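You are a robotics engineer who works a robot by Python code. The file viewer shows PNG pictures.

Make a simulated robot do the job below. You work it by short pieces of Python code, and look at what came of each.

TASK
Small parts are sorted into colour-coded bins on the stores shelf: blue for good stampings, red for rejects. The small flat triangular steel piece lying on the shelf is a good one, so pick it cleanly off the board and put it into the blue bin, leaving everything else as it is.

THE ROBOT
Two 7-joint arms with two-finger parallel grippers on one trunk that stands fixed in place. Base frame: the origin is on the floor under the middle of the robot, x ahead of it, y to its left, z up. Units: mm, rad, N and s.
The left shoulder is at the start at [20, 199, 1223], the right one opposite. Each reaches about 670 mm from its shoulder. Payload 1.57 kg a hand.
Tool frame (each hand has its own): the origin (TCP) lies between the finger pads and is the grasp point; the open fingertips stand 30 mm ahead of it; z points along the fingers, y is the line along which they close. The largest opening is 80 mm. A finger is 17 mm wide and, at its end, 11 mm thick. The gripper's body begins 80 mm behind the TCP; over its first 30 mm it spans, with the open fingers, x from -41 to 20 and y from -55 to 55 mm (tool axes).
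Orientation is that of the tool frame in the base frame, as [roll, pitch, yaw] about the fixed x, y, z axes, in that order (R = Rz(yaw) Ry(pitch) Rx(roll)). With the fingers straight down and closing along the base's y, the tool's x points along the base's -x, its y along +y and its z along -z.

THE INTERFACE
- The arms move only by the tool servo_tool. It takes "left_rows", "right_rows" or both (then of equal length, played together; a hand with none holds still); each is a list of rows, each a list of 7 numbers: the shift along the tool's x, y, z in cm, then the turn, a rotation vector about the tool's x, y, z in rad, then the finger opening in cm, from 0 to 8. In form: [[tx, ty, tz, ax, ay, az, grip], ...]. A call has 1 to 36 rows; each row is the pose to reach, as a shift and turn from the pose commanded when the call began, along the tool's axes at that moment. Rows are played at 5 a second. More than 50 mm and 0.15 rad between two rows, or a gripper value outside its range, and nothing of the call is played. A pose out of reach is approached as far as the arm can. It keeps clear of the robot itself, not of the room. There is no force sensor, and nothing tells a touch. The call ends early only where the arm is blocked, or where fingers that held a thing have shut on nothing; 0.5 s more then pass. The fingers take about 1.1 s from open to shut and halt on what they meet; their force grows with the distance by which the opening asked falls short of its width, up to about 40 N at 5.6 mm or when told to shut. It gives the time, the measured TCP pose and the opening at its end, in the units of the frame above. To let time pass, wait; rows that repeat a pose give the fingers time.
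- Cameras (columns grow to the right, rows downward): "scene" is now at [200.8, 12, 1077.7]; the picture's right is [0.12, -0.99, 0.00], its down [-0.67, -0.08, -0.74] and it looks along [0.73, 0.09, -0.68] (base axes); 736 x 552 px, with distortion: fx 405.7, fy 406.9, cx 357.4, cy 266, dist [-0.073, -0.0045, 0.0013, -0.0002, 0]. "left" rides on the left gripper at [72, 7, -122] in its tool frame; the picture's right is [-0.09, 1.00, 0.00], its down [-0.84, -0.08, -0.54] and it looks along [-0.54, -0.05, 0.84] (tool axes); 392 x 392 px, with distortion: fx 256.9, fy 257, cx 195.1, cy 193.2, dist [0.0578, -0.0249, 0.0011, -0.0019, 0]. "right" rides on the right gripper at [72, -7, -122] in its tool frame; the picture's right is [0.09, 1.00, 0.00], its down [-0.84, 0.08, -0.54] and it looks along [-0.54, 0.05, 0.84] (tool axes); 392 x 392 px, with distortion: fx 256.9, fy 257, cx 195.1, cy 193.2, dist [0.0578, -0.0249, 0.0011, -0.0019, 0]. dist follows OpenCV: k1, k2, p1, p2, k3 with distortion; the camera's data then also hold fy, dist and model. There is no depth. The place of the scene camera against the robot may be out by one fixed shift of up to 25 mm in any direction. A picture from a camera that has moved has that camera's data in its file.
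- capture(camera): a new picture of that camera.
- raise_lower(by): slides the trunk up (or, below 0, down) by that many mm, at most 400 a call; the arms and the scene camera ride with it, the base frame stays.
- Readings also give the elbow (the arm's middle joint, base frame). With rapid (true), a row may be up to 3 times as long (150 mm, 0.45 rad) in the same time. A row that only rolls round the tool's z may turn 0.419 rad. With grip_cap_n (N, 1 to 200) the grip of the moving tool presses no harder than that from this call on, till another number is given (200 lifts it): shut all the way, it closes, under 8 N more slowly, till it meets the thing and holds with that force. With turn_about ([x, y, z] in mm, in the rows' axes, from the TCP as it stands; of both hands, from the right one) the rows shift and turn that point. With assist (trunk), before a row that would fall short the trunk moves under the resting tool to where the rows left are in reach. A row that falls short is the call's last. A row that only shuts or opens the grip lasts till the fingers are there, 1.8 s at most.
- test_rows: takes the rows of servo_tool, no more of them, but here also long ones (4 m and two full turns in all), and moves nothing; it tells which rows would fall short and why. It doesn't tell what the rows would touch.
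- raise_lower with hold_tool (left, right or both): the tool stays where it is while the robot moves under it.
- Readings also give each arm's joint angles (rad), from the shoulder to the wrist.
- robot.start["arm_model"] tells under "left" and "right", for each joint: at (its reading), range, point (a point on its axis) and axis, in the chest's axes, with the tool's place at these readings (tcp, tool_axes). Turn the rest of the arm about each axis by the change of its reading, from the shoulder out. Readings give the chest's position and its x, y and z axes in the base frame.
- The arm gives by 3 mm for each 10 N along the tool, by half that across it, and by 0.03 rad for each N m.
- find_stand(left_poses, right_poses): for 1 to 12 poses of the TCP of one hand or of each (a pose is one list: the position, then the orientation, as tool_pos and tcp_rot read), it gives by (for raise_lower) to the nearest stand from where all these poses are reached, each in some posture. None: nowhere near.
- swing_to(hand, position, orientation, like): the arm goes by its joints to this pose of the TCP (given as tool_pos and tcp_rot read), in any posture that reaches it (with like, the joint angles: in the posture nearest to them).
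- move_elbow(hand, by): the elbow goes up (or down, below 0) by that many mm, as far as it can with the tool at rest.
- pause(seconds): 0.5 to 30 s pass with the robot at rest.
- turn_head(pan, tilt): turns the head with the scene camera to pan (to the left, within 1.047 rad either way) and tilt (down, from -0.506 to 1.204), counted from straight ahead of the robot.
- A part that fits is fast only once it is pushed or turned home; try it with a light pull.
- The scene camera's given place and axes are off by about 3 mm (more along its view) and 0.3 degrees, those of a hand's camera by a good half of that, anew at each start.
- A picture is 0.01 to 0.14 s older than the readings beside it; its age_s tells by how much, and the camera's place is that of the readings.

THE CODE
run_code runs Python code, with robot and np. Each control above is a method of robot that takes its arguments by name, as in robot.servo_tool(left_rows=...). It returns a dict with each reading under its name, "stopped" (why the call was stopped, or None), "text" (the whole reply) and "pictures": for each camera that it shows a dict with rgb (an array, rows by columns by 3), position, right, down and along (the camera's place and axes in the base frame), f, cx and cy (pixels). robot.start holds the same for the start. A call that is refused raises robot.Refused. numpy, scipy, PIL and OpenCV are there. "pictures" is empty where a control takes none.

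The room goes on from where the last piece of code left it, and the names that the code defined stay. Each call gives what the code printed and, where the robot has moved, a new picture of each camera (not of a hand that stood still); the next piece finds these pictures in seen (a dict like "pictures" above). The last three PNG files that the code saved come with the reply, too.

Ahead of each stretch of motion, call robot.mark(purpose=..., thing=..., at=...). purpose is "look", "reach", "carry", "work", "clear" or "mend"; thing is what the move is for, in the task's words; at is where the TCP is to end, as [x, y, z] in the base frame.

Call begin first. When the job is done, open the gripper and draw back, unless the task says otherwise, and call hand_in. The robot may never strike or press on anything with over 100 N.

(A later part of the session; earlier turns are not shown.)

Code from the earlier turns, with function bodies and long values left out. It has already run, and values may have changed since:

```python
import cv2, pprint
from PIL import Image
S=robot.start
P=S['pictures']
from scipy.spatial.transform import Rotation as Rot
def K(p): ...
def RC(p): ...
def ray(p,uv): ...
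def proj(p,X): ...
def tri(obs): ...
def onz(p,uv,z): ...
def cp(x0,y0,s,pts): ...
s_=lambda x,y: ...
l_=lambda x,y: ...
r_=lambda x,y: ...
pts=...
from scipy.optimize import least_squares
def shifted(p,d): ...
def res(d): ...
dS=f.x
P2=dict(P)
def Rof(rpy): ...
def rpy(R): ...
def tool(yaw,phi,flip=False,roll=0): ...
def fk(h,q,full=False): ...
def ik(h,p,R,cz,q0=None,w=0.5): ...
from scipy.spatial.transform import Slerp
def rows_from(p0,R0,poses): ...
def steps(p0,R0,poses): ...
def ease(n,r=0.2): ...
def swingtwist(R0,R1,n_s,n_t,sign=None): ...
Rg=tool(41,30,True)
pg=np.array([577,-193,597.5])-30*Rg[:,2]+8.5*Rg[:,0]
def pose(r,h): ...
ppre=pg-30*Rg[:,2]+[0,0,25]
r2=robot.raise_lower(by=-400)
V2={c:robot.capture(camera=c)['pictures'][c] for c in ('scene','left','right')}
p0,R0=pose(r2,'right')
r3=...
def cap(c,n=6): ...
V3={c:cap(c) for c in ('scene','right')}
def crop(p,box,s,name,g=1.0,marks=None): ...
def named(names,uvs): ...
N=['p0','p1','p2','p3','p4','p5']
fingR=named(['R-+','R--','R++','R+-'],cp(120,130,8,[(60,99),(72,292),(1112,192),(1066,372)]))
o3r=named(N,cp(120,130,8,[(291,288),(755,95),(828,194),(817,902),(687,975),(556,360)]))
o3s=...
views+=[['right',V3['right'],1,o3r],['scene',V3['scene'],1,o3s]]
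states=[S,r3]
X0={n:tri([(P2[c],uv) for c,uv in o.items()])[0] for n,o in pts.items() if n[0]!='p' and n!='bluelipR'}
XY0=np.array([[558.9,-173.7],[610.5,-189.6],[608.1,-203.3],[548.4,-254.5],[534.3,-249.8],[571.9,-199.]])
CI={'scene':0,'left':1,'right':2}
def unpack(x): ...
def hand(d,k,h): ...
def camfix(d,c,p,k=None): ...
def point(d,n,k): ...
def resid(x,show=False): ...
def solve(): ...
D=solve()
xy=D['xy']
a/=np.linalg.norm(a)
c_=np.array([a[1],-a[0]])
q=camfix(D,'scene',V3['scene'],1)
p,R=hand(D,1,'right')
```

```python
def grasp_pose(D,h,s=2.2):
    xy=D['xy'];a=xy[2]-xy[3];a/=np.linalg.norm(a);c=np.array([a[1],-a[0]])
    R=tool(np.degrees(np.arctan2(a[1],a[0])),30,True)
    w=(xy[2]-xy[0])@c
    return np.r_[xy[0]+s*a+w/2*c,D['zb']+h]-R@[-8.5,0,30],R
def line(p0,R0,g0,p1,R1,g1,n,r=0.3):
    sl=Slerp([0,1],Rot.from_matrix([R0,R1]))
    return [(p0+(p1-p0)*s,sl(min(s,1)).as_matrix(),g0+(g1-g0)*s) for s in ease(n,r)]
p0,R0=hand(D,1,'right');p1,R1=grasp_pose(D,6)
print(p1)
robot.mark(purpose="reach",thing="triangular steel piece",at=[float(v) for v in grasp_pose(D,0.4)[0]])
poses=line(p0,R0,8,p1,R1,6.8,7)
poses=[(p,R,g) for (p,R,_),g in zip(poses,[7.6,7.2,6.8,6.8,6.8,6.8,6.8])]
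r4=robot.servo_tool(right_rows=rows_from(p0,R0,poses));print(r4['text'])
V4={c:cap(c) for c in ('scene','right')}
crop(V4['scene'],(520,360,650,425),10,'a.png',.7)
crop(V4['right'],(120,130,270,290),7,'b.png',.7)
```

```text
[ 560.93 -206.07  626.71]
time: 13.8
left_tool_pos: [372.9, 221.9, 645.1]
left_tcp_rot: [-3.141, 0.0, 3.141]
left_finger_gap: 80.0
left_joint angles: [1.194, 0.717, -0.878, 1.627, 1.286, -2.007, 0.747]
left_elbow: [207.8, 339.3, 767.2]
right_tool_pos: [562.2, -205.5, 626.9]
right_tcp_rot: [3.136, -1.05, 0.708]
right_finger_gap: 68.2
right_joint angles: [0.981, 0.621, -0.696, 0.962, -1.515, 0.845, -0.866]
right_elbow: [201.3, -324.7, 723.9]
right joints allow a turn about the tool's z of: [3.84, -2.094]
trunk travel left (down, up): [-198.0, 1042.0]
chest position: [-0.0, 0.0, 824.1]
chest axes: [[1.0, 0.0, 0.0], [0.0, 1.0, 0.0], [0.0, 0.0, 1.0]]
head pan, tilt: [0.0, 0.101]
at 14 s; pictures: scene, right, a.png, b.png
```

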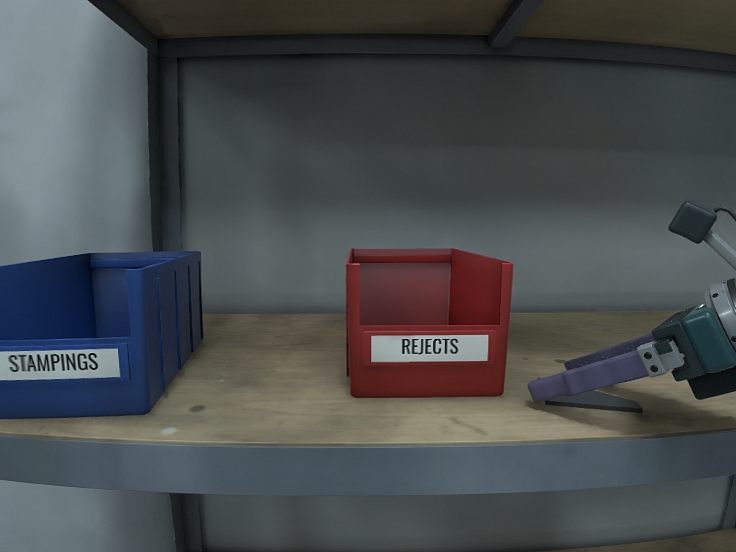

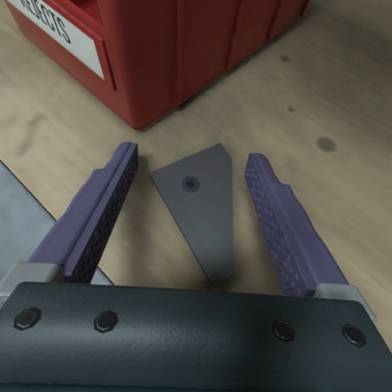

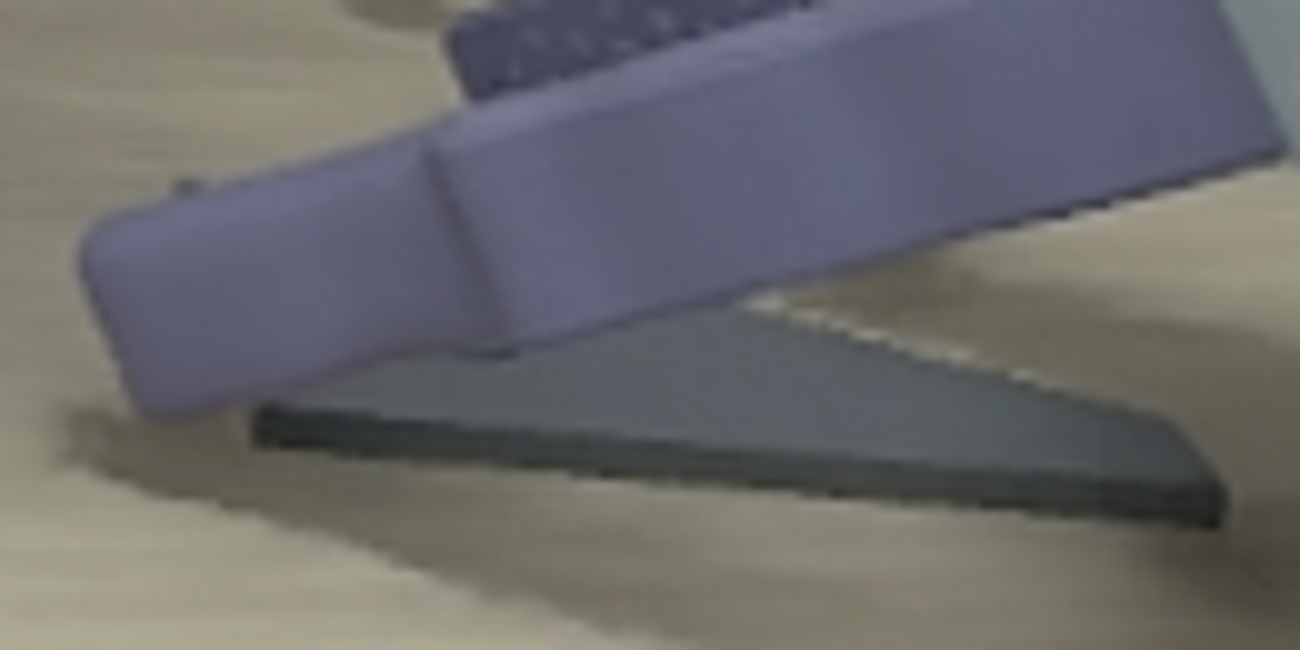

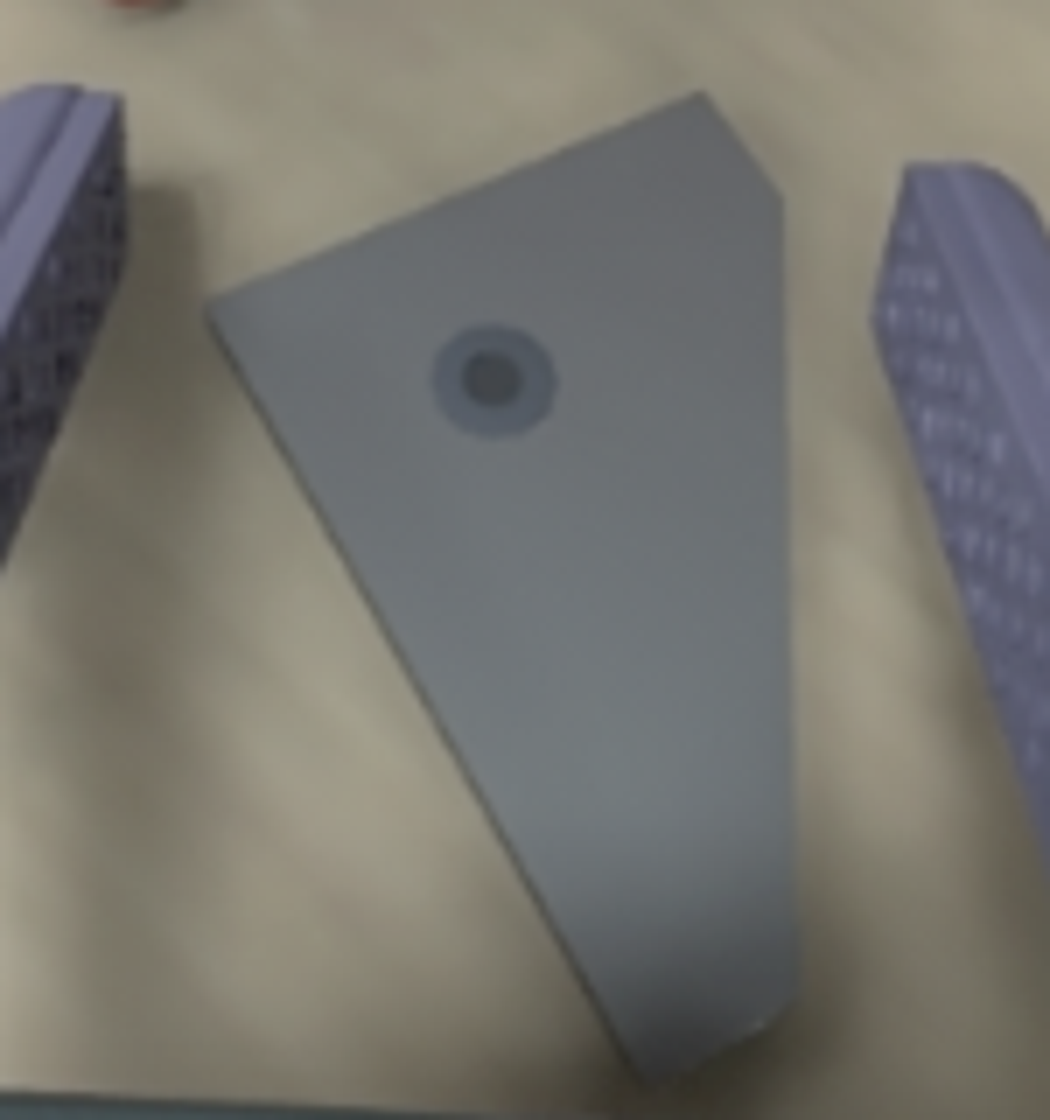

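```python
o4r=named(['p0','p1','p2','p3','p5','R-+','R--','R++','R+-'],cp(120,130,7,[(208,303),(705,90),(784,200),(797,998),(493,380),(123,94),(129,262),(906,163),(872,322)]))
o4s=named(['p0','p3','p4','b0','b4'],cp(520,360,10,[(258,402),(1168,416),(1231,483),(256,443),(1225,528)]))
views+=[['right',V4['right'],2,o4r],['scene',V4['scene'],2,o4s]];states.append(r4)
D=solve()
from scipy.ndimage import map_coordinates
def edge_off(q,img,A,B,n=12,w=4):
    uv=proj(q,[A+(B-A)*s for s in np.linspace(0,1,n)]);t=uv[-1]-uv[0];t/=np.linalg.norm(t);nn=np.array([-t[1],t[0]])
    s=np.arange(-w,w+.01,.1)
    pr_=np.mean([map_coordinates(img,[u[1]+s*nn[1],u[0]+s*nn[0]],order=1) for u in uv],0)
    mid=(pr_[:10].mean()+pr_[-10:].mean())/2;i=np.argmin(abs(pr_-mid));return round(s[i],2),nn
for k,V in ((1,V3),(2,V4)):
    q=camfix(D,'scene',V['scene'],k);p,R=hand(D,k,'right');g=states[k]['right_finger_gap']/2
    im=V['scene']['rgbf'];img=im[...,2]-im[...,1]
    for nm,A,B in [('near top',[8.5,-g,25],[8.5,-g,8]),('near bottom',[-8.5,-g-10.5,26],[-8.5,-g-10.5,17]),('far top',[8.5,g+10,26],[8.5,g+10,16]),('far end',[6,g,30],[2,g,30]),('near end',[5,-g-7,30],[-4,-g-7,30])]:
        print(k,nm,edge_off(q,img,p+R@A,p+R@B))
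xy=D['xy'];a=xy[2]-xy[3];a/=np.linalg.norm(a);c_=np.array([a[1],-a[0]]);print('yaw',np.degrees(np.arctan2(a[1],a[0])))
p,R=hand(D,2,'right')
for y in (-34.1,-27.4,27.4,34.1):
    X=p+R@[-8.5,y,30];print(y,(X[:2]-xy[0])@np.array([a,c_]).T,X[2]-D['zb'])
q=camfix(D,'scene',V4['scene'],2)
crop(V4['scene'],(520,350,620,420),12,'a.png',.7,proj(q,[p+R@[sx*8.5,y,z] for sx in(-1,1) for y in (-34.1,-45,34.1) for z in (30,15,0)]))
```

```text
scene 0 {'p0': (0.3, -0.6), 'p1': (0.0, -0.5), 'p2': (0.8, 0.4), 'p3': (-0.4, 0.3), 'p4': (0.2, -0.1), 'p5': (-0.2, 0.1)}
left 0 {'p0': (-0.6, 0.5), 'p1': (-0.3, 1.1), 'p2': (-0.5, -0.5), 'p3': (-0.2, 0.1), 'p4': (-0.0, 0.1), 'p5': (0.2, -0.2)}
right 0 {'p0': (-0.1, -0.3), 'p1': (-0.2, 0.3), 'p2': (-0.5, -0.4), 'p3': (0.1, 0.1), 'p4': (-0.3, 0.1), 'p5': (0.2, 0.0)}
right 1 {'p0': (0.1, -0.1), 'p1': (-0.0, -0.1), 'p2': (-0.0, 0.3), 'p3': (-0.0, -0.3), 'p4': (-0.0, 0.2), 'p5': (-0.0, 0.0), 'R-+': (-0.2, 1.8), 'R--': (-0.3, 1.8), 'R++': (-0.2, 1.9), 'R+-': (-0.1, 2.4)}
scene 1 {'p0': (0.1, -0.0), 'p1': (0.2, -0.3), 'p2': (-0.9, -0.2), 'p3': (0.2, 0.2), 'p4': (0.0, 0.1), 'p5': (-0.0, 0.1), 'b0': (-0.0, 0.1), 'b4': (-0.1, -0.1)}
right 2 {'p0': (-0.2, -0.1), 'p1': (-0.2, 0.1), 'p2': (0.1, -0.0), 'p3': (0.1, -0.0), 'p5': (0.2, 0.1), 'R-+': (0.3, -1.7), 'R--': (0.3, -1.5), 'R++': (0.3, -1.7), 'R+-': (-0.0, -1.3)}
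scene 2 {'p0': (0.1, -0.1), 'p3': (0.1, 0.1), 'p4': (-0.1, 0.0), 'b0': (-0.0, 0.0), 'b4': (-0.0, -0.1)}
cost 94.5521960246346 zb 599.7515616036168 +- 1.4552293966176495 t 3.9571782837563982 f 0.8966106927048905 -0.19388134786327946
[[-0.11  1.41  0.14 -0.49  2.82  2.87]
 [ 0.23  0.6  -0.79 -1.65 -0.76  0.61]
 [ 1.78  1.27  1.42 -0.71 -0.62 -0.06]] [ 3.79 -5.47  8.03]
[[ 558.07 -172.76]
 [ 611.13 -188.87]
 [ 606.69 -203.29]
 [ 547.88 -252.56]
 [ 534.57 -248.91]
 [ 571.24 -197.27]]
[[ 0.12  0.08 -0.06  0.   -0.   -0.  ]
 [-0.   -0.   -0.    0.   -0.    0.  ]
 [ 0.13  0.22  0.17  0.02  0.1   0.32]]
1 near top (np.float64(-1.6), array([0.32, 0.95]))
1 near bottom (np.float64(-1.6), array([0.28, 0.96]))
1 far top (np.float64(-2.0), array([0.33, 0.94]))
1 far end (np.float64(-0.1), array([-0.9 ,  0.44]))
1 near end (np.float64(1.9), array([-0.91,  0.42]))
2 near top (np.float64(0.3), array([0.28, 0.96]))
2 near bottom (np.float64(-0.5), array([0.23, 0.97]))
2 far top (np.float64(0.1), array([0.3 , 0.96]))
2 far end (np.float64(-1.4), array([-0.91,  0.42]))
2 near end (np.float64(0.3), array([-0.92,  0.4 ]))
yaw 39.95271013573502
-34.1 [ 3.97 -6.52] 4.926668612262688
-27.4 [4.01 0.18] 4.944745663916592
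27.4 [ 4.34 54.98] 5.092599758040819
34.1 [ 4.39 61.68] 5.1106768096947235
at 14 s; pictures: a.png
```

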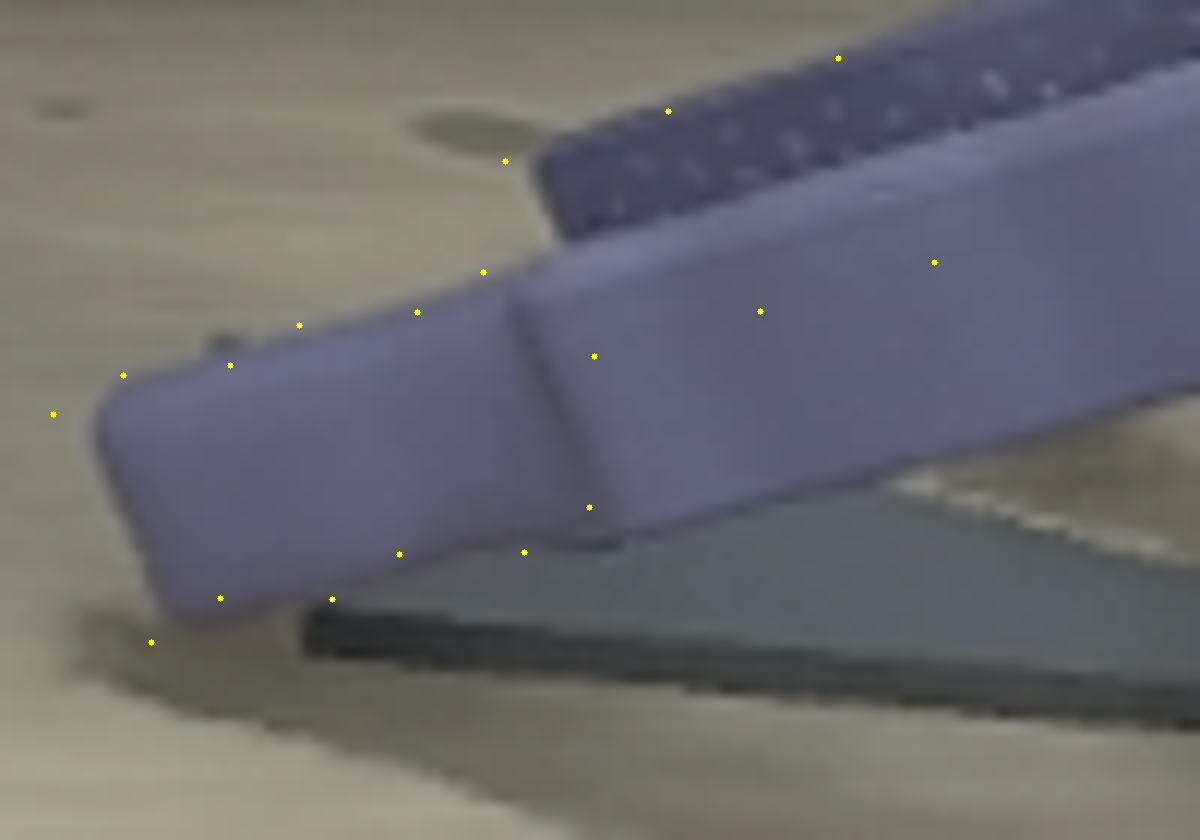

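```python
rc=robot.capture(camera='right');print(rc['text'],rc.keys())
for nm,st,p in [('0',S,P['right']),('2',r2,V2['right']),('3',r3,V3['right']),('4',r4,V4['right']),('4seen',r4,seen['right'])]+[(n,r,r['pictures']['right']) for n,r in (('3r',r3),('4r',r4)) if 'right' in r['pictures']]:
    t,R=pose(st,'right');print(nm,R.T@(p['position']-t),1000*Rot.from_matrix(R.T@RC(p)).as_rotvec(),p['position'])
for nm,st,p in [('0',S,P['left']),('2',r2,V2['left'])]:
    t,R=pose(st,'left');print(nm,R.T@(p['position']-t),1000*Rot.from_matrix(R.T@RC(p)).as_rotvec())
for st in (S,r2,r3,r4):
    T,Rt=fk('right',st['right_joint angles']);t,R=pose(st,'right');print(T+st['chest position']-t,1000*Rot.from_matrix(Rt@R.T).as_rotvec())
```

```text
taken dict_keys(['stopped', 'text', 'taken', 'pictures'])
0 [  72.48   -6.74 -121.09] [-461.34 -424.44 1435.17] [ 301.3 -159.1 1148.2]
2 [  69.08   -4.34 -121.48] [-462.63 -424.12 1433.52] [ 303.3 -158.6  748.3]
3 [  74.02   -6.14 -119.95] [-459.59 -425.36 1432.94] [ 486.9 -263.1  783.6]
4 [  71.97   -6.53 -121.77] [-459.14 -421.56 1435.54] [ 504.5 -245.4  749.9]
4seen [  71.97   -6.53 -121.77] [-459.14 -421.56 1435.54] [ 504.5 -245.4  749.9]
0 [  72.      5.79 -121.9 ] [-432.78 -473.97 1612.94]
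2 [  71.4     6.99 -121.6 ] [-433.31 -475.95 1611.74]
[ 0.38 -1.39 -1.23] [-1.82  1.33 -0.77]
[ 1.19  1.61 -0.02] [-1.02  0.17  0.53]
[ 1.42  1.26 -0.12] [1.59 0.98 5.17]
[ 0.36 -0.44  0.96] [ 1.55 -2.48  1.43]
at 14 s; pictures: none, as the robot has not moved
```

```python
NOM={'right':(np.array([72,-6.6,-121.7]),Rot.from_rotvec(np.array([-460.7,-423.9,1434.3])/1000).as_matrix()),
     'left':(np.array([72,6.6,-121.7]),Rot.from_rotvec(np.array([-433.0,-475,1612.3])/1000).as_matrix())}
def camat(d,c,p,t,Rt):
    q=dict(p);e=d['cam'][CI[c]];R=Rt@NOM[c][1];q['position']=t+Rt@NOM[c][0]+R@e[:3]
    q['right'],q['down'],q['along']=(R@Rot.from_rotvec(e[3:]/1000).as_matrix()).T;return q
def camfix(d,c,p,k=None):
    if c!='scene': return camat(d,c,p,*hand(d,k,c))
    q=dict(p);R=RC(p);e=d['cam'][0]
    q['position']=p['position']+R@e[:3]+d['dS']+(d['st'][k,0,:3] if k is not None else 0)
    R=R@Rot.from_rotvec(e[3:]/1000).as_matrix()
    if k is not None: R=Rot.from_rotvec(d['st'][k,0,3:]/1000).as_matrix()@R
    q['right'],q['down'],q['along']=R.T;return q
# silhouette points (pixel, normal, tool point)
sil=[]
for k,V in ((1,V3),(2,V4)):
    q=camfix(D,'scene',V['scene'],k);p,R=hand(D,k,'right');g=states[k]['right_finger_gap']/2
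    im=V['scene']['rgbf'];img=im[...,1]
    for nm,A,B,sg in [('near top',[8.3,-g-.5,25],[8.3,-g-.5,8],.4),('near bottom',[-8.3,-g-9.5,26],[-8.3,-g-9.5,19],.6),('far top',[8.3,g+9,26],[8.3,g+9,16],.6),('far end',[6,g+.5,30],[2,g+.5,30],.5)]:
        A,B=np.array(A),np.array(B)
        off,nn=edge_off(q,img if nm!='near bottom' else im[...,2]-im[...,1],p+R@A,p+R@B,w=5);M=(A+B)/2
        sil.append((k,V['scene'],proj(q,p+R@M)[0]+off*nn,nn,M,sg,nm))
def resid(x,show=False):
    d=unpack(x);r=[]
    for c,p,k,o in views:
        q=camfix(d,c,p,k);ns=list(o);e=proj(q,[point(d,n,k) for n in ns])-np.array([o[n] for n in ns])
        sg=np.array([0.25 if (k>0 and len(n)<=3) or n in('p5','white','dark') else 0.6 for n in ns])
        r+=list((e/sg[:,None]).ravel())
        if c!='scene':
            t,Rt=hand(d,k,c);r+=list((t+Rt@NOM[c][0]-p['position'])/1.0)+list(Rot.from_matrix((Rt@NOM[c][1]).T@RC(p)).as_rotvec()/.002)
        if show: print(c,k,{n:tuple(np.round(v,1).tolist()) for n,v in zip(ns,e) if len(n)<=3})
    for k,p,uv,nn,M,sg,nm in sil:
        t,Rt=hand(d,k,'right');e=(proj(camfix(d,'scene',p,k),t+Rt@M)[0]-uv)@nn;r.append(e/sg)
        if show: print(k,nm,round(e,2),end='; ')
    r+=list((d['cam']/np.array([[2,2,3.5,4,4,4],[1.2,1.2,2,2.5,2.5,2.5],[1.2,1.2,2,2.5,2.5,2.5]])).ravel())+list(d['dS']/12)
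    r+=list((d['st']/np.array([[.7,.7,.7,1,1,1],[1,1,1,2,2,2],[1,1,1,2,2,2]])).ravel())+[d['fy']/.5,d['fx']/.4]
    r+=[(d['X'][n][2]-d['zb'])/.2 for n in d['X'] if n in('white','dark','whiteback')]
    return np.array(r)
D=solve()
def report(k):
    xy=D['xy'];a=xy[2]-xy[3];a/=np.linalg.norm(a);c_=np.array([a[1],-a[0]]);print('yaw',np.degrees(np.arctan2(a[1],a[0])),[float(np.linalg.norm(xy[i]-xy[(i+1)%5]).round(1)) for i in range(5)])
    p,R=hand(D,k,'right')
    for y in (-27.4,27.4):
        X=p+R@[-8.5,y,30];print(y,(X[:2]-xy[0])@np.array([a,c_]).T,X[2]-D['zb'])
report(2)
print(hand(D,2,'right')[0]-hand(D,1,'right')[0],p1-p0)
```

```text
scene 0 {'p0': (0.2, -0.6), 'p1': (0.0, -0.6), 'p2': (0.8, 0.4), 'p3': (-0.3, 0.3), 'p4': (0.2, -0.1), 'p5': (-0.2, 0.1)}
left 0 {'p0': (-0.6, 0.6), 'p1': (-0.3, 1.1), 'p2': (-0.5, -0.5), 'p3': (-0.2, 0.1), 'p4': (-0.1, 0.2), 'p5': (0.2, -0.1)}
right 0 {'p0': (-0.2, -0.2), 'p1': (-0.2, 0.4), 'p2': (-0.6, -0.3), 'p3': (-0.0, 0.2), 'p4': (-0.4, 0.1), 'p5': (0.2, 0.1)}
right 1 {'p0': (-0.1, -0.2), 'p1': (-0.0, -0.4), 'p2': (0.0, 0.1), 'p3': (0.1, -0.2), 'p4': (0.0, 0.4), 'p5': (-0.1, -0.1), 'R-+': (0.1, 0.1), 'R--': (0.0, -0.0), 'R++': (-0.1, -0.0), 'R+-': (0.1, 0.3)}
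scene 1 {'p0': (0.1, -0.0), 'p1': (0.3, -0.2), 'p2': (-0.8, -0.1), 'p3': (0.2, 0.3), 'p4': (-0.0, 0.1), 'p5': (0.0, 0.2), 'b0': (0.0, 0.1), 'b4': (-0.1, 0.0)}
right 2 {'p0': (-0.1, 0.0), 'p1': (-0.2, 0.1), 'p2': (0.0, 0.1), 'p3': (-0.0, -0.1), 'p5': (0.3, 0.1), 'R-+': (-0.0, -0.0), 'R--': (-0.0, -0.2), 'R++': (0.1, -0.1), 'R+-': (-0.1, 0.0)}
scene 2 {'p0': (0.1, -0.2), 'p3': (0.1, 0.1), 'p4': (-0.2, -0.0), 'b0': (-0.0, -0.1), 'b4': (-0.1, -0.1)}
1 near top -4.07; 1 near bottom 0.63; 1 far top -5.43; 1 far end 0.11; 2 near top 0.59; 2 near bottom 0.35; 2 far top 0.28; 2 far end 0.05; cost 69.77399666720689 zb 599.6231174512036 +- 0.6457945021408413 t 3.987781635962845 f 0.8814016473939936 -0.2831555079531655
[[ 0.02  0.51 -0.01 -0.23  2.41  2.33]
 [ 0.27  0.48 -0.83 -1.36 -0.58  0.52]
 [ 2.02 -0.08  1.67 -0.87 -0.52  0.7 ]] [ 3.3  -4.78  7.11]
[[ 558.4  -172.37]
 [ 611.55 -188.52]
 [ 607.04 -202.98]
 [ 548.13 -252.27]
 [ 534.81 -248.6 ]
 [ 571.57 -196.91]]
[[ 0.35 -0.01 -0.18  0.12 -0.01  0.15]
 [ 0.   -0.    0.   -0.   -0.   -0.  ]
 [-0.57 -0.15  0.39  1.02 -0.23 -0.41]]
yaw 39.9163677765932 [55.5, 15.1, 76.8, 13.8, 79.8]
-27.4 [2.77 0.11] 5.324328032186827
27.4 [ 3.1  54.91] 5.442298016743052
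[ 19.23  17.7  -31.74] [ 19.45  18.1  -32.68]
at 14 s; pictures: none, as the robot has not moved
```

```python
sil=[]
def addsil(k,V,which=None):
    q=camfix(D,'scene',V['scene'],k);p,R=hand(D,k,'right');g=states[k]['right_finger_gap']/2
    im=V['scene']['rgbf']
    for nm,A,B,sg in [('near top',[8.3,-g-.5,25],[8.3,-g-.5,8],.4),('near bottom',[-8.3,-g-9.5,26],[-8.3,-g-9.5,19],.6),('far top',[8.3,g+9,26],[8.3,g+9,16],.6),('far end',[6,g+.5,30],[2,g+.5,30],.6)]:
        if which and nm not in which: continue
        A,B=np.array(A),np.array(B)
        off,nn=edge_off(q,im[...,1] if nm=='far end' else im[...,2]-im[...,1],p+R@A,p+R@B,w=5);M=(A+B)/2
        sil.append((k,V['scene'],proj(q,p+R@M)[0]+off*nn,nn,M,sg,nm))
addsil(1,V3);addsil(2,V4)
D=solve();report(2)
print(hand(D,2,'right')[0]-hand(D,1,'right')[0],p1-p0)
```

```text
scene 0 {'p0': (0.3, -0.6), 'p1': (0.0, -0.5), 'p2': (0.8, 0.4), 'p3': (-0.3, 0.2), 'p4': (0.2, -0.1), 'p5': (-0.2, 0.1)}
left 0 {'p0': (-0.6, 0.5), 'p1': (-0.3, 1.1), 'p2': (-0.5, -0.5), 'p3': (-0.2, 0.1), 'p4': (-0.1, 0.1), 'p5': (0.2, -0.2)}
right 0 {'p0': (-0.2, -0.2), 'p1': (-0.2, 0.3), 'p2': (-0.6, -0.3), 'p3': (0.0, 0.1), 'p4': (-0.4, 0.1), 'p5': (0.2, 0.1)}
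right 1 {'p0': (0.1, -0.0), 'p1': (-0.0, -0.2), 'p2': (-0.0, 0.3), 'p3': (0.0, -0.3), 'p4': (-0.0, 0.3), 'p5': (-0.1, 0.0), 'R-+': (0.1, 0.1), 'R--': (0.0, -0.1), 'R++': (-0.0, -0.0), 'R+-': (0.1, 0.2)}
scene 1 {'p0': (0.1, -0.1), 'p1': (0.2, -0.2), 'p2': (-0.9, -0.1), 'p3': (0.2, 0.1), 'p4': (-0.0, 0.0), 'p5': (-0.0, 0.1), 'b0': (-0.0, 0.1), 'b4': (-0.1, -0.1)}
right 2 {'p0': (-0.2, -0.0), 'p1': (-0.2, 0.1), 'p2': (0.1, 0.0), 'p3': (-0.0, -0.0), 'p5': (0.2, 0.1), 'R-+': (-0.0, -0.1), 'R--': (-0.0, -0.2), 'R++': (0.1, -0.1), 'R+-': (-0.2, -0.0)}
scene 2 {'p0': (0.1, -0.1), 'p3': (0.1, 0.1), 'p4': (-0.1, 0.0), 'b0': (-0.0, 0.0), 'b4': (-0.0, -0.1)}
1 near top 0.15; 1 near bottom -0.51; 1 far top 0.73; 1 far end -0.42; 2 near top 0.12; 2 near bottom 0.15; 2 far top 0.4; 2 far end -0.32; cost 35.4476720079304 zb 598.9236579839147 +- 0.6277880784659833 t 3.9883959662721638 f 0.7179369898615594 -0.31635382858357225
[[-0.07  1.02  0.24  0.65  2.5   3.1 ]
 [ 0.28  0.53 -0.4  -1.52 -0.28  0.94]
 [ 1.98 -0.37  2.36 -2.19 -0.31  0.91]] [ 3.75 -4.95  6.62]
[[ 558.76 -172.2 ]
 [ 611.89 -188.36]
 [ 607.41 -202.79]
 [ 548.52 -252.05]
 [ 535.15 -248.37]
 [ 571.93 -196.72]]
[[ 0.26  0.05 -0.09  0.13 -0.02  0.07]
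 [ 0.    0.    0.   -0.   -0.   -0.  ]
 [-0.43 -0.14  0.07  0.85 -0.53 -0.17]]
yaw 39.911065702879235 [55.5, 15.1, 76.8, 13.9, 79.7]
-27.4 [2.5  0.09] 5.69917784874292
27.4 [ 2.86 54.89] 5.834823362065549
[ 19.45  17.78 -32.6 ] [ 19.45  18.1  -32.68]
at 14 s; pictures: none, as the robot has not moved
```

```python
p0,R0=hand(D,2,'right');p1=p0+[0,0,-5.6]
poses=[(p0+(p1-p0)*s,R0,6.2) for s in (.4,.8,1)]
r5=robot.servo_tool(right_rows=rows_from(p0,R0,poses),grip_cap_n=15);print(r5['text'])
V5={c:cap(c) for c in ('scene','right')}
crop(V5['scene'],(520,360,650,425),10,'a.png',.7)
crop(V5['right'],(120,130,270,290),7,'b.png',.7)
```

```text
time: 15.1
left_tool_pos: [372.9, 222.0, 645.1]
left_tcp_rot: [-3.141, 0.0, 3.141]
left_finger_gap: 80.0
left_joint angles: [1.194, 0.717, -0.878, 1.627, 1.286, -2.007, 0.747]
left_elbow: [207.8, 339.3, 767.2]
right_tool_pos: [561.8, -204.1, 619.8]
right_tcp_rot: [3.138, -1.05, 0.708]
right_finger_gap: 62.0
right_joint angles: [0.969, 0.616, -0.695, 0.953, -1.51, 0.838, -0.883]
right_elbow: [200.9, -321.7, 724.0]
right joints allow a turn about the tool's z of: [3.84, -2.094]
trunk travel left (down, up): [-198.0, 1042.0]
chest position: [-0.0, 0.0, 824.1]
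chest axes: [[1.0, 0.0, 0.0], [0.0, 1.0, 0.0], [0.0, 0.0, 1.0]]
head pan, tilt: [0.0, 0.101]
at 15 s; pictures: scene, right, a.png, b.png
```

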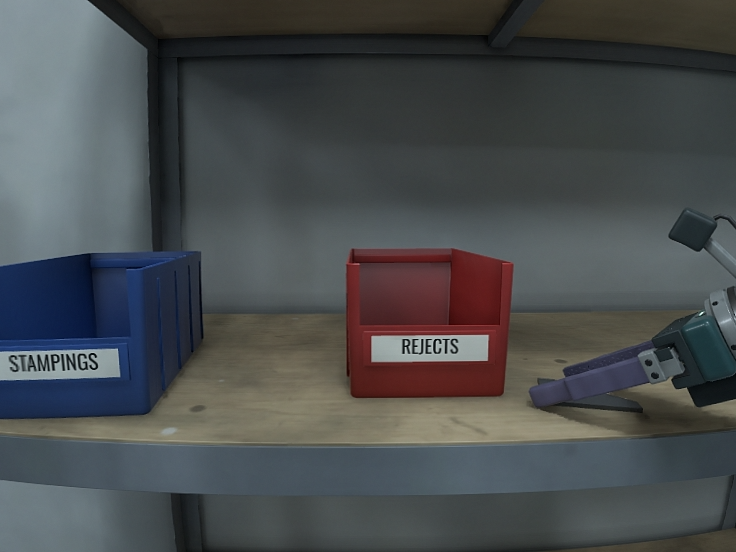

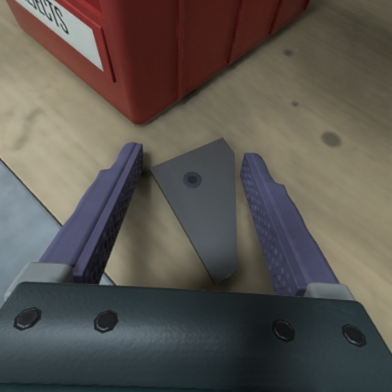

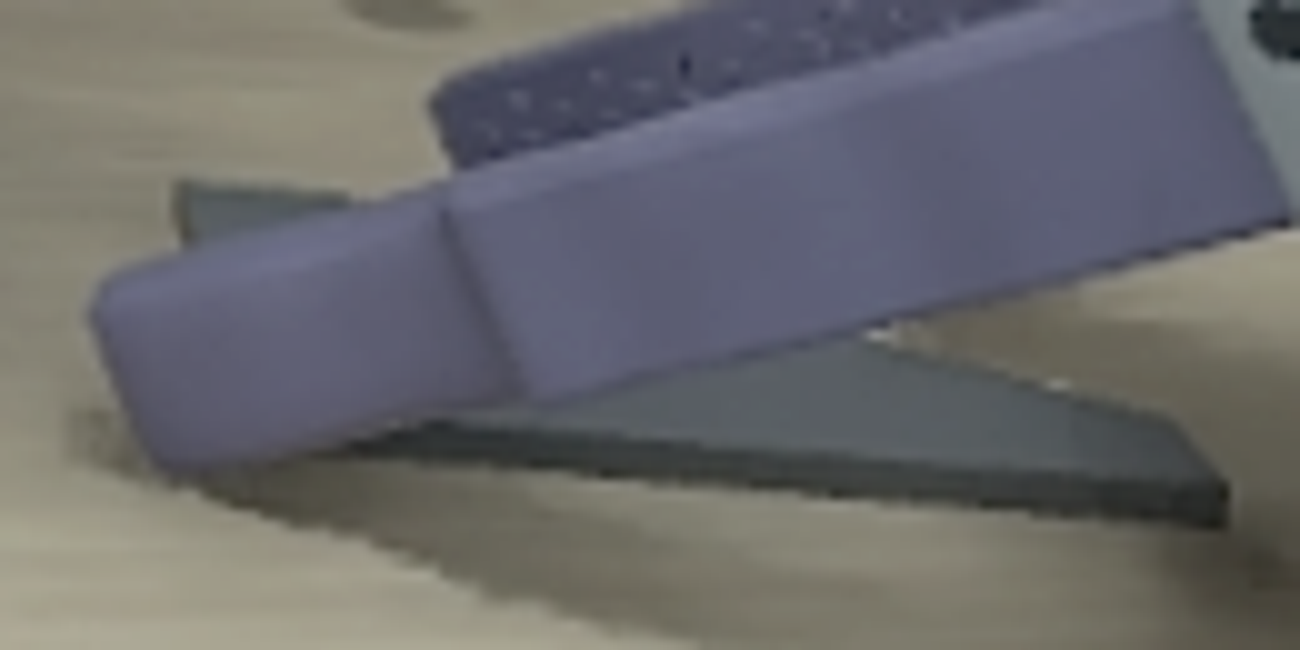

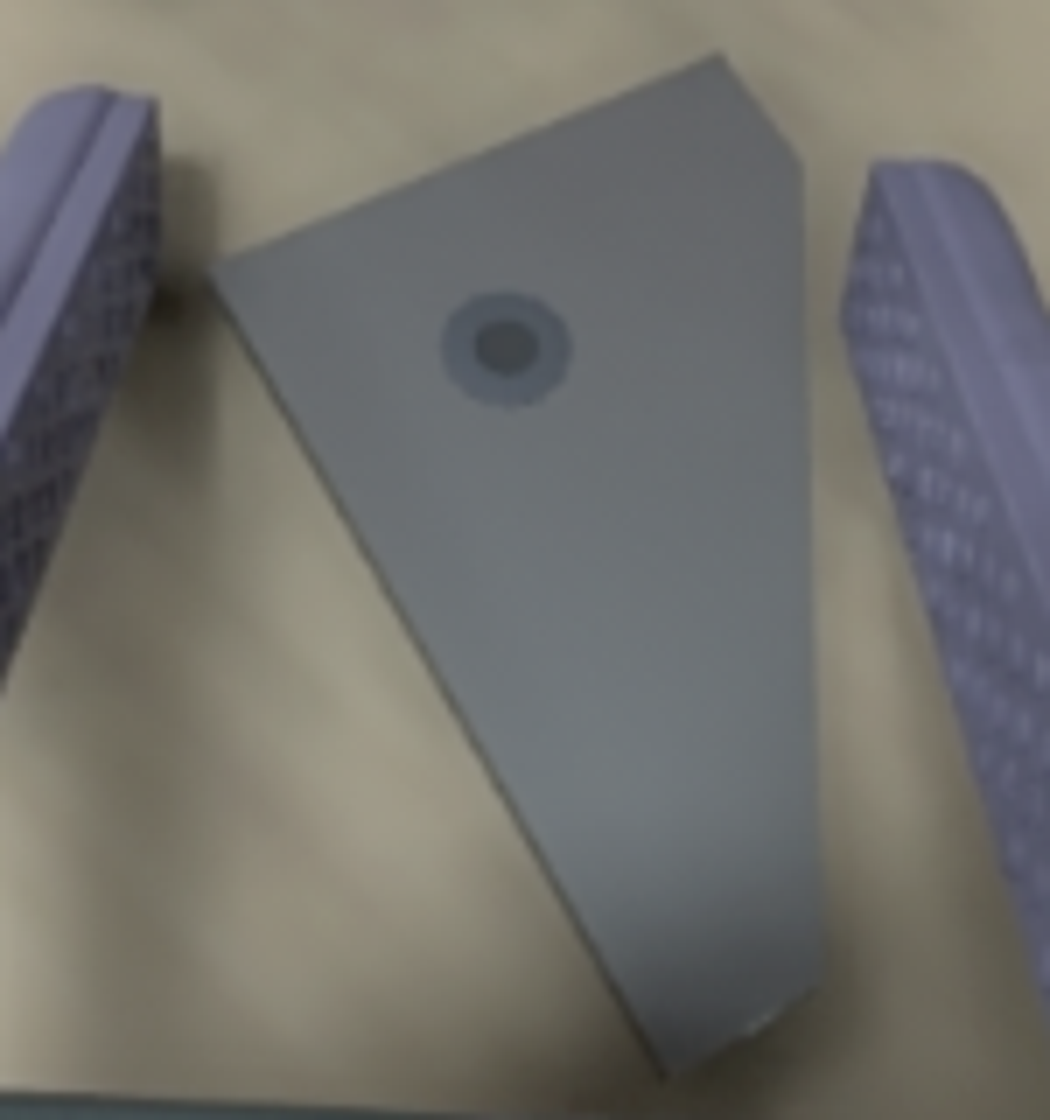

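```python
o5r=named(['p0','p1','p2','p3','p5','R-+','R++','R+-'],cp(120,130,7,[(211,268),(721,51),(803,161),(822,985),(507,348),(158,98),(872,161),(839,318)]))
o5s=named(['p1','p3','p4','b4'],cp(520,360,10,[(176,181),(1168,416),(1231,483),(1227,528)]))
views+=[['right',V5['right'],3,o5r],['scene',V5['scene'],3,o5s]];states.append(r5)
import io,contextlib
with contextlib.redirect_stdout(io.StringIO()): D=solve()
addsil(3,V5,['far top','far end'])
D=solve();report(2);report(3)
```

```text
scene 0 {'p0': (0.3, -0.6), 'p1': (-0.0, -0.6), 'p2': (0.7, 0.3), 'p3': (-0.3, 0.2), 'p4': (0.3, -0.1), 'p5': (-0.2, 0.1)}
left 0 {'p0': (-0.6, 0.6), 'p1': (-0.2, 1.1), 'p2': (-0.4, -0.5), 'p3': (-0.2, 0.1), 'p4': (-0.1, 0.1), 'p5': (0.2, -0.2)}
right 0 {'p0': (-0.2, -0.2), 'p1': (-0.2, 0.3), 'p2': (-0.5, -0.3), 'p3': (0.0, 0.1), 'p4': (-0.4, 0.1), 'p5': (0.2, 0.1)}
right 1 {'p0': (0.2, -0.0), 'p1': (-0.0, -0.2), 'p2': (-0.1, 0.2), 'p3': (0.0, -0.2), 'p4': (-0.0, 0.4), 'p5': (-0.0, 0.0), 'R-+': (0.1, 0.2), 'R--': (-0.0, -0.1), 'R++': (-0.0, 0.0), 'R+-': (0.1, 0.2)}
scene 1 {'p0': (0.1, -0.1), 'p1': (0.2, -0.2), 'p2': (-1.1, -0.1), 'p3': (0.2, 0.1), 'p4': (0.0, 0.0), 'p5': (-0.1, 0.1), 'b0': (-0.0, 0.1), 'b4': (-0.1, -0.1)}
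right 2 {'p0': (-0.1, 0.0), 'p1': (-0.2, 0.0), 'p2': (-0.0, -0.1), 'p3': (-0.0, 0.0), 'p5': (0.3, 0.1), 'R-+': (-0.0, 0.0), 'R--': (-0.0, -0.2), 'R++': (0.1, -0.1), 'R+-': (-0.2, -0.1)}
scene 2 {'p0': (0.0, -0.1), 'p3': (0.0, 0.1), 'p4': (-0.1, 0.0), 'b0': (-0.0, 0.0), 'b4': (-0.0, -0.1)}
right 3 {'p0': (-0.2, -0.0), 'p1': (-0.0, 0.1), 'p2': (0.2, 0.3), 'p3': (0.0, -0.1), 'p5': (-0.0, 0.0), 'R-+': (0.1, -0.1), 'R++': (0.0, -0.2), 'R+-': (-0.1, 0.1)}
scene 3 {'p1': (0.1, -0.2), 'p3': (0.1, 0.1), 'p4': (-0.0, 0.0), 'b4': (-0.1, -0.1)}
1 near top 0.09; 1 near bottom -0.58; 1 far top 0.65; 1 far end -0.51; 2 near top 0.06; 2 near bottom 0.08; 2 far top 0.32; 2 far end -0.39; 3 far top 0.77; 3 far end 0.21; cost 42.470273667158196 zb 598.675913175372 +- 0.5443119274739376 t 4.000551343447324 f 0.6985782201591991 -0.3589714278346367
[[-0.09  1.07  0.37  1.09  2.99  3.53]
 [ 0.37  0.6  -0.39 -1.67 -0.11  1.17]
 [ 1.98 -0.41  2.49 -2.3  -0.32  1.09]] [ 3.7  -4.57  6.49]
[[ 559.03 -172.11]
 [ 612.15 -188.18]
 [ 607.71 -202.53]
 [ 548.71 -251.95]
 [ 535.31 -248.3 ]
 [ 572.17 -196.59]]
[[ 0.18  0.01 -0.05  0.18 -0.13 -0.05]
 [-0.   -0.    0.    0.    0.   -0.  ]
 [-0.32 -0.95  0.98 -0.49 -0.77 -1.46]]
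yaw 39.951643648461754 [55.5, 15.0, 77.0, 13.9, 79.8]
-27.4 [2.38 0.03] 5.876607921119557
27.4 [ 2.7  54.82] 6.018614127795672
yaw 39.951643648461754 [55.5, 15.0, 77.0, 13.9, 79.8]
-27.4 [ 2.36 -0.65] -0.26232676707968494
27.4 [ 2.69 54.15] -0.11682712151991836
at 15 s; pictures: none, as the robot has not moved
```

```python
r6=robot.servo_tool(right_rows=[[0,0,0,0,0,0,0]],grip_cap_n=15);print(r6['text'])
V6={c:cap(c) for c in ('scene','right')}
crop(V6['scene'],(520,360,650,425),10,'a.png',.7)
crop(V6['right'],(120,130,270,290),7,'b.png',.7)
```

```text
time: 16.5
left_tool_pos: [372.9, 222.0, 645.1]
left_tcp_rot: [-3.141, 0.0, 3.141]
left_finger_gap: 80.0
left_joint angles: [1.194, 0.717, -0.878, 1.627, 1.286, -2.007, 0.747]
left_elbow: [207.8, 339.3, 767.2]
right_tool_pos: [562.0, -204.2, 620.0]
right_tcp_rot: [3.136, -1.05, 0.708]
right_finger_gap: 54.3
right_joint angles: [0.97, 0.616, -0.695, 0.953, -1.51, 0.838, -0.883]
right_elbow: [200.9, -321.7, 724.0]
right joints allow a turn about the tool's z of: [3.84, -2.094]
trunk travel left (down, up): [-198.0, 1042.0]
chest position: [-0.0, 0.0, 824.1]
chest axes: [[1.0, 0.0, 0.0], [0.0, 1.0, 0.0], [0.0, 0.0, 1.0]]
head pan, tilt: [0.0, 0.101]
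at 16 s; pictures: scene, right, a.png, b.png
```

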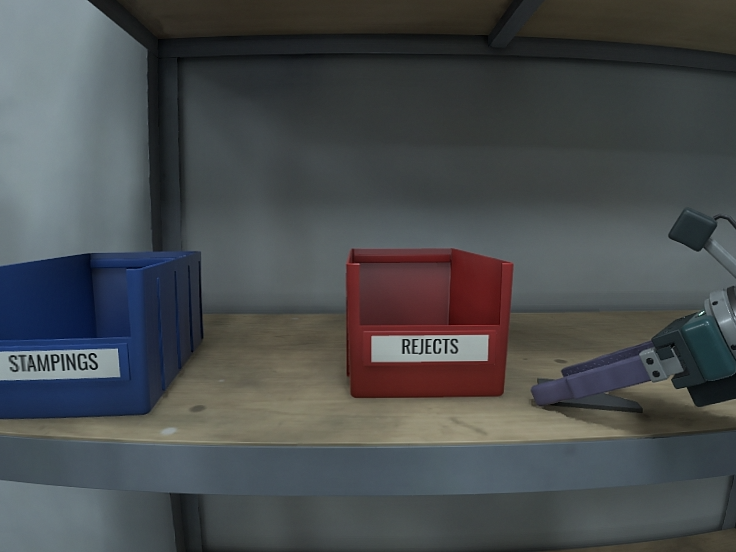

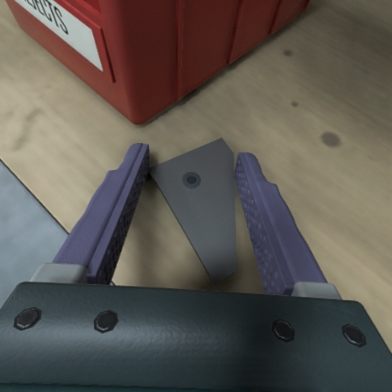

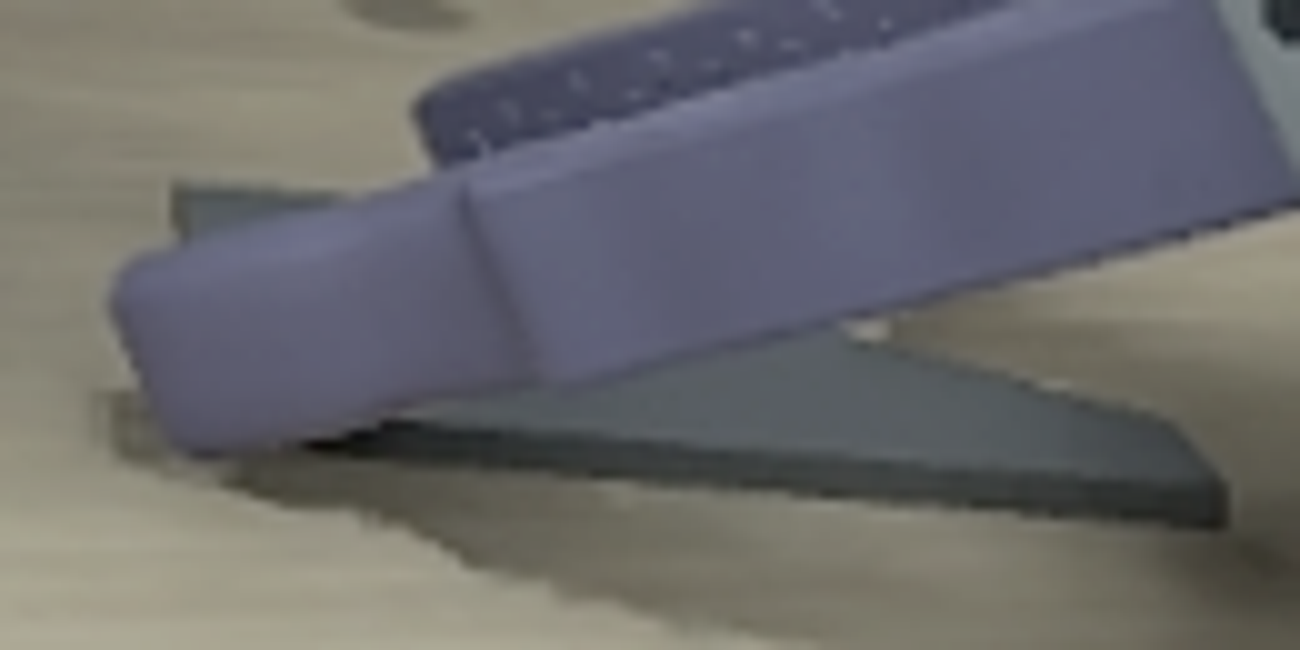

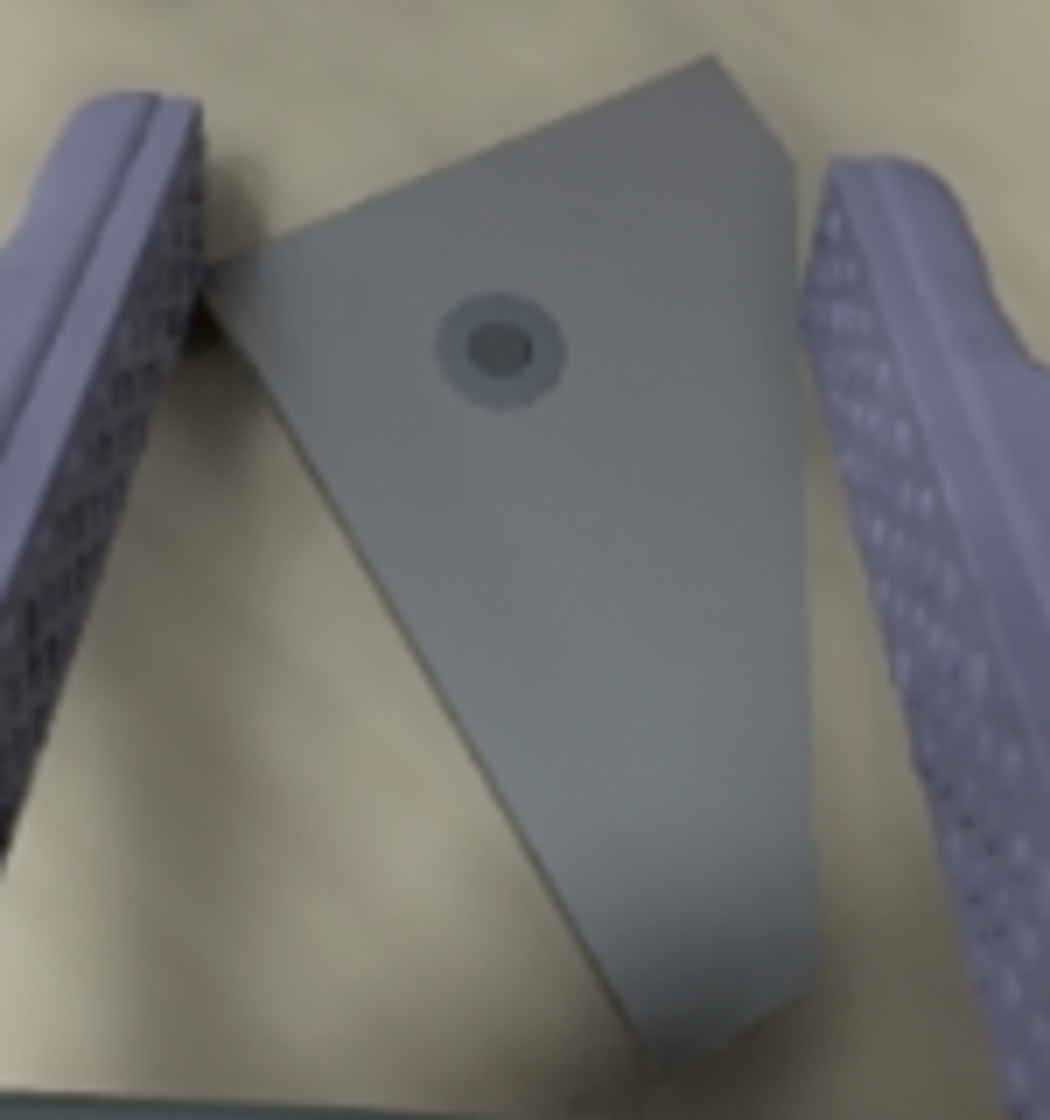

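```python
pR,RR=hand(D,3,'right')
xy=D['xy'];a=np.r_[xy[2]-xy[3],0];a/=np.linalg.norm(a);c_=np.array([a[1],-a[0],0])
AC=(xy-xy[0])@np.array([a[:2],c_[:2]]).T
# plate frame (a, c, down) in the right tool frame; origin at the square corner, mid thickness
PF_R=RR.T@np.array([a,c_,[0,0,-1]]).T;PF_p=RR.T@(np.r_[xy[0],D['zb']+2]-0.65*c_-pR)
RH=tool(70,30,True);pH=np.array([510,0,678])-RH@[-8.5,0,30]
robot.mark(purpose="carry",thing="triangular steel piece",at=[float(v) for v in pH])
poses=[(pR+np.array(v),RR,0) for v in ([0,0,1.5],[0,0,5],[0,0,10],[-1,0,16],[-3,0,20])]
r7=robot.servo_tool(right_rows=rows_from(pR,RR,poses));print(r7['text'])
pR=poses[-1][0]
V7={c:cap(c) for c in ('scene','right')}
crop(V7['scene'],(520,335,650,425),9,'a.png',.7)
crop(V7['right'],(120,130,270,290),7,'b.png',.7)
```

```text
time: 18.4
left_tool_pos: [372.8, 222.0, 645.1]
left_tcp_rot: [-3.141, 0.0, 3.141]
left_finger_gap: 80.0
left_joint angles: [1.194, 0.717, -0.878, 1.627, 1.286, -2.007, 0.747]
left_elbow: [207.8, 339.3, 767.2]
right_tool_pos: [559.0, -204.6, 642.6]
right_tcp_rot: [3.139, -1.049, 0.71]
right_finger_gap: 54.3
right_joint angles: [0.995, 0.654, -0.71, 1.03, -1.536, 0.86, -0.789]
right_elbow: [201.2, -333.1, 730.4]
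right joints allow a turn about the tool's z of: [3.665, -2.094]
trunk travel left (down, up): [-198.0, 1042.0]
chest position: [-0.1, 0.0, 824.1]
chest axes: [[1.0, 0.0, -0.0001], [0.0, 1.0, 0.0], [0.0001, 0.0, 1.0]]
head pan, tilt: [0.0, 0.101]
at 18 s; pictures: scene, right, a.png, b.png
```

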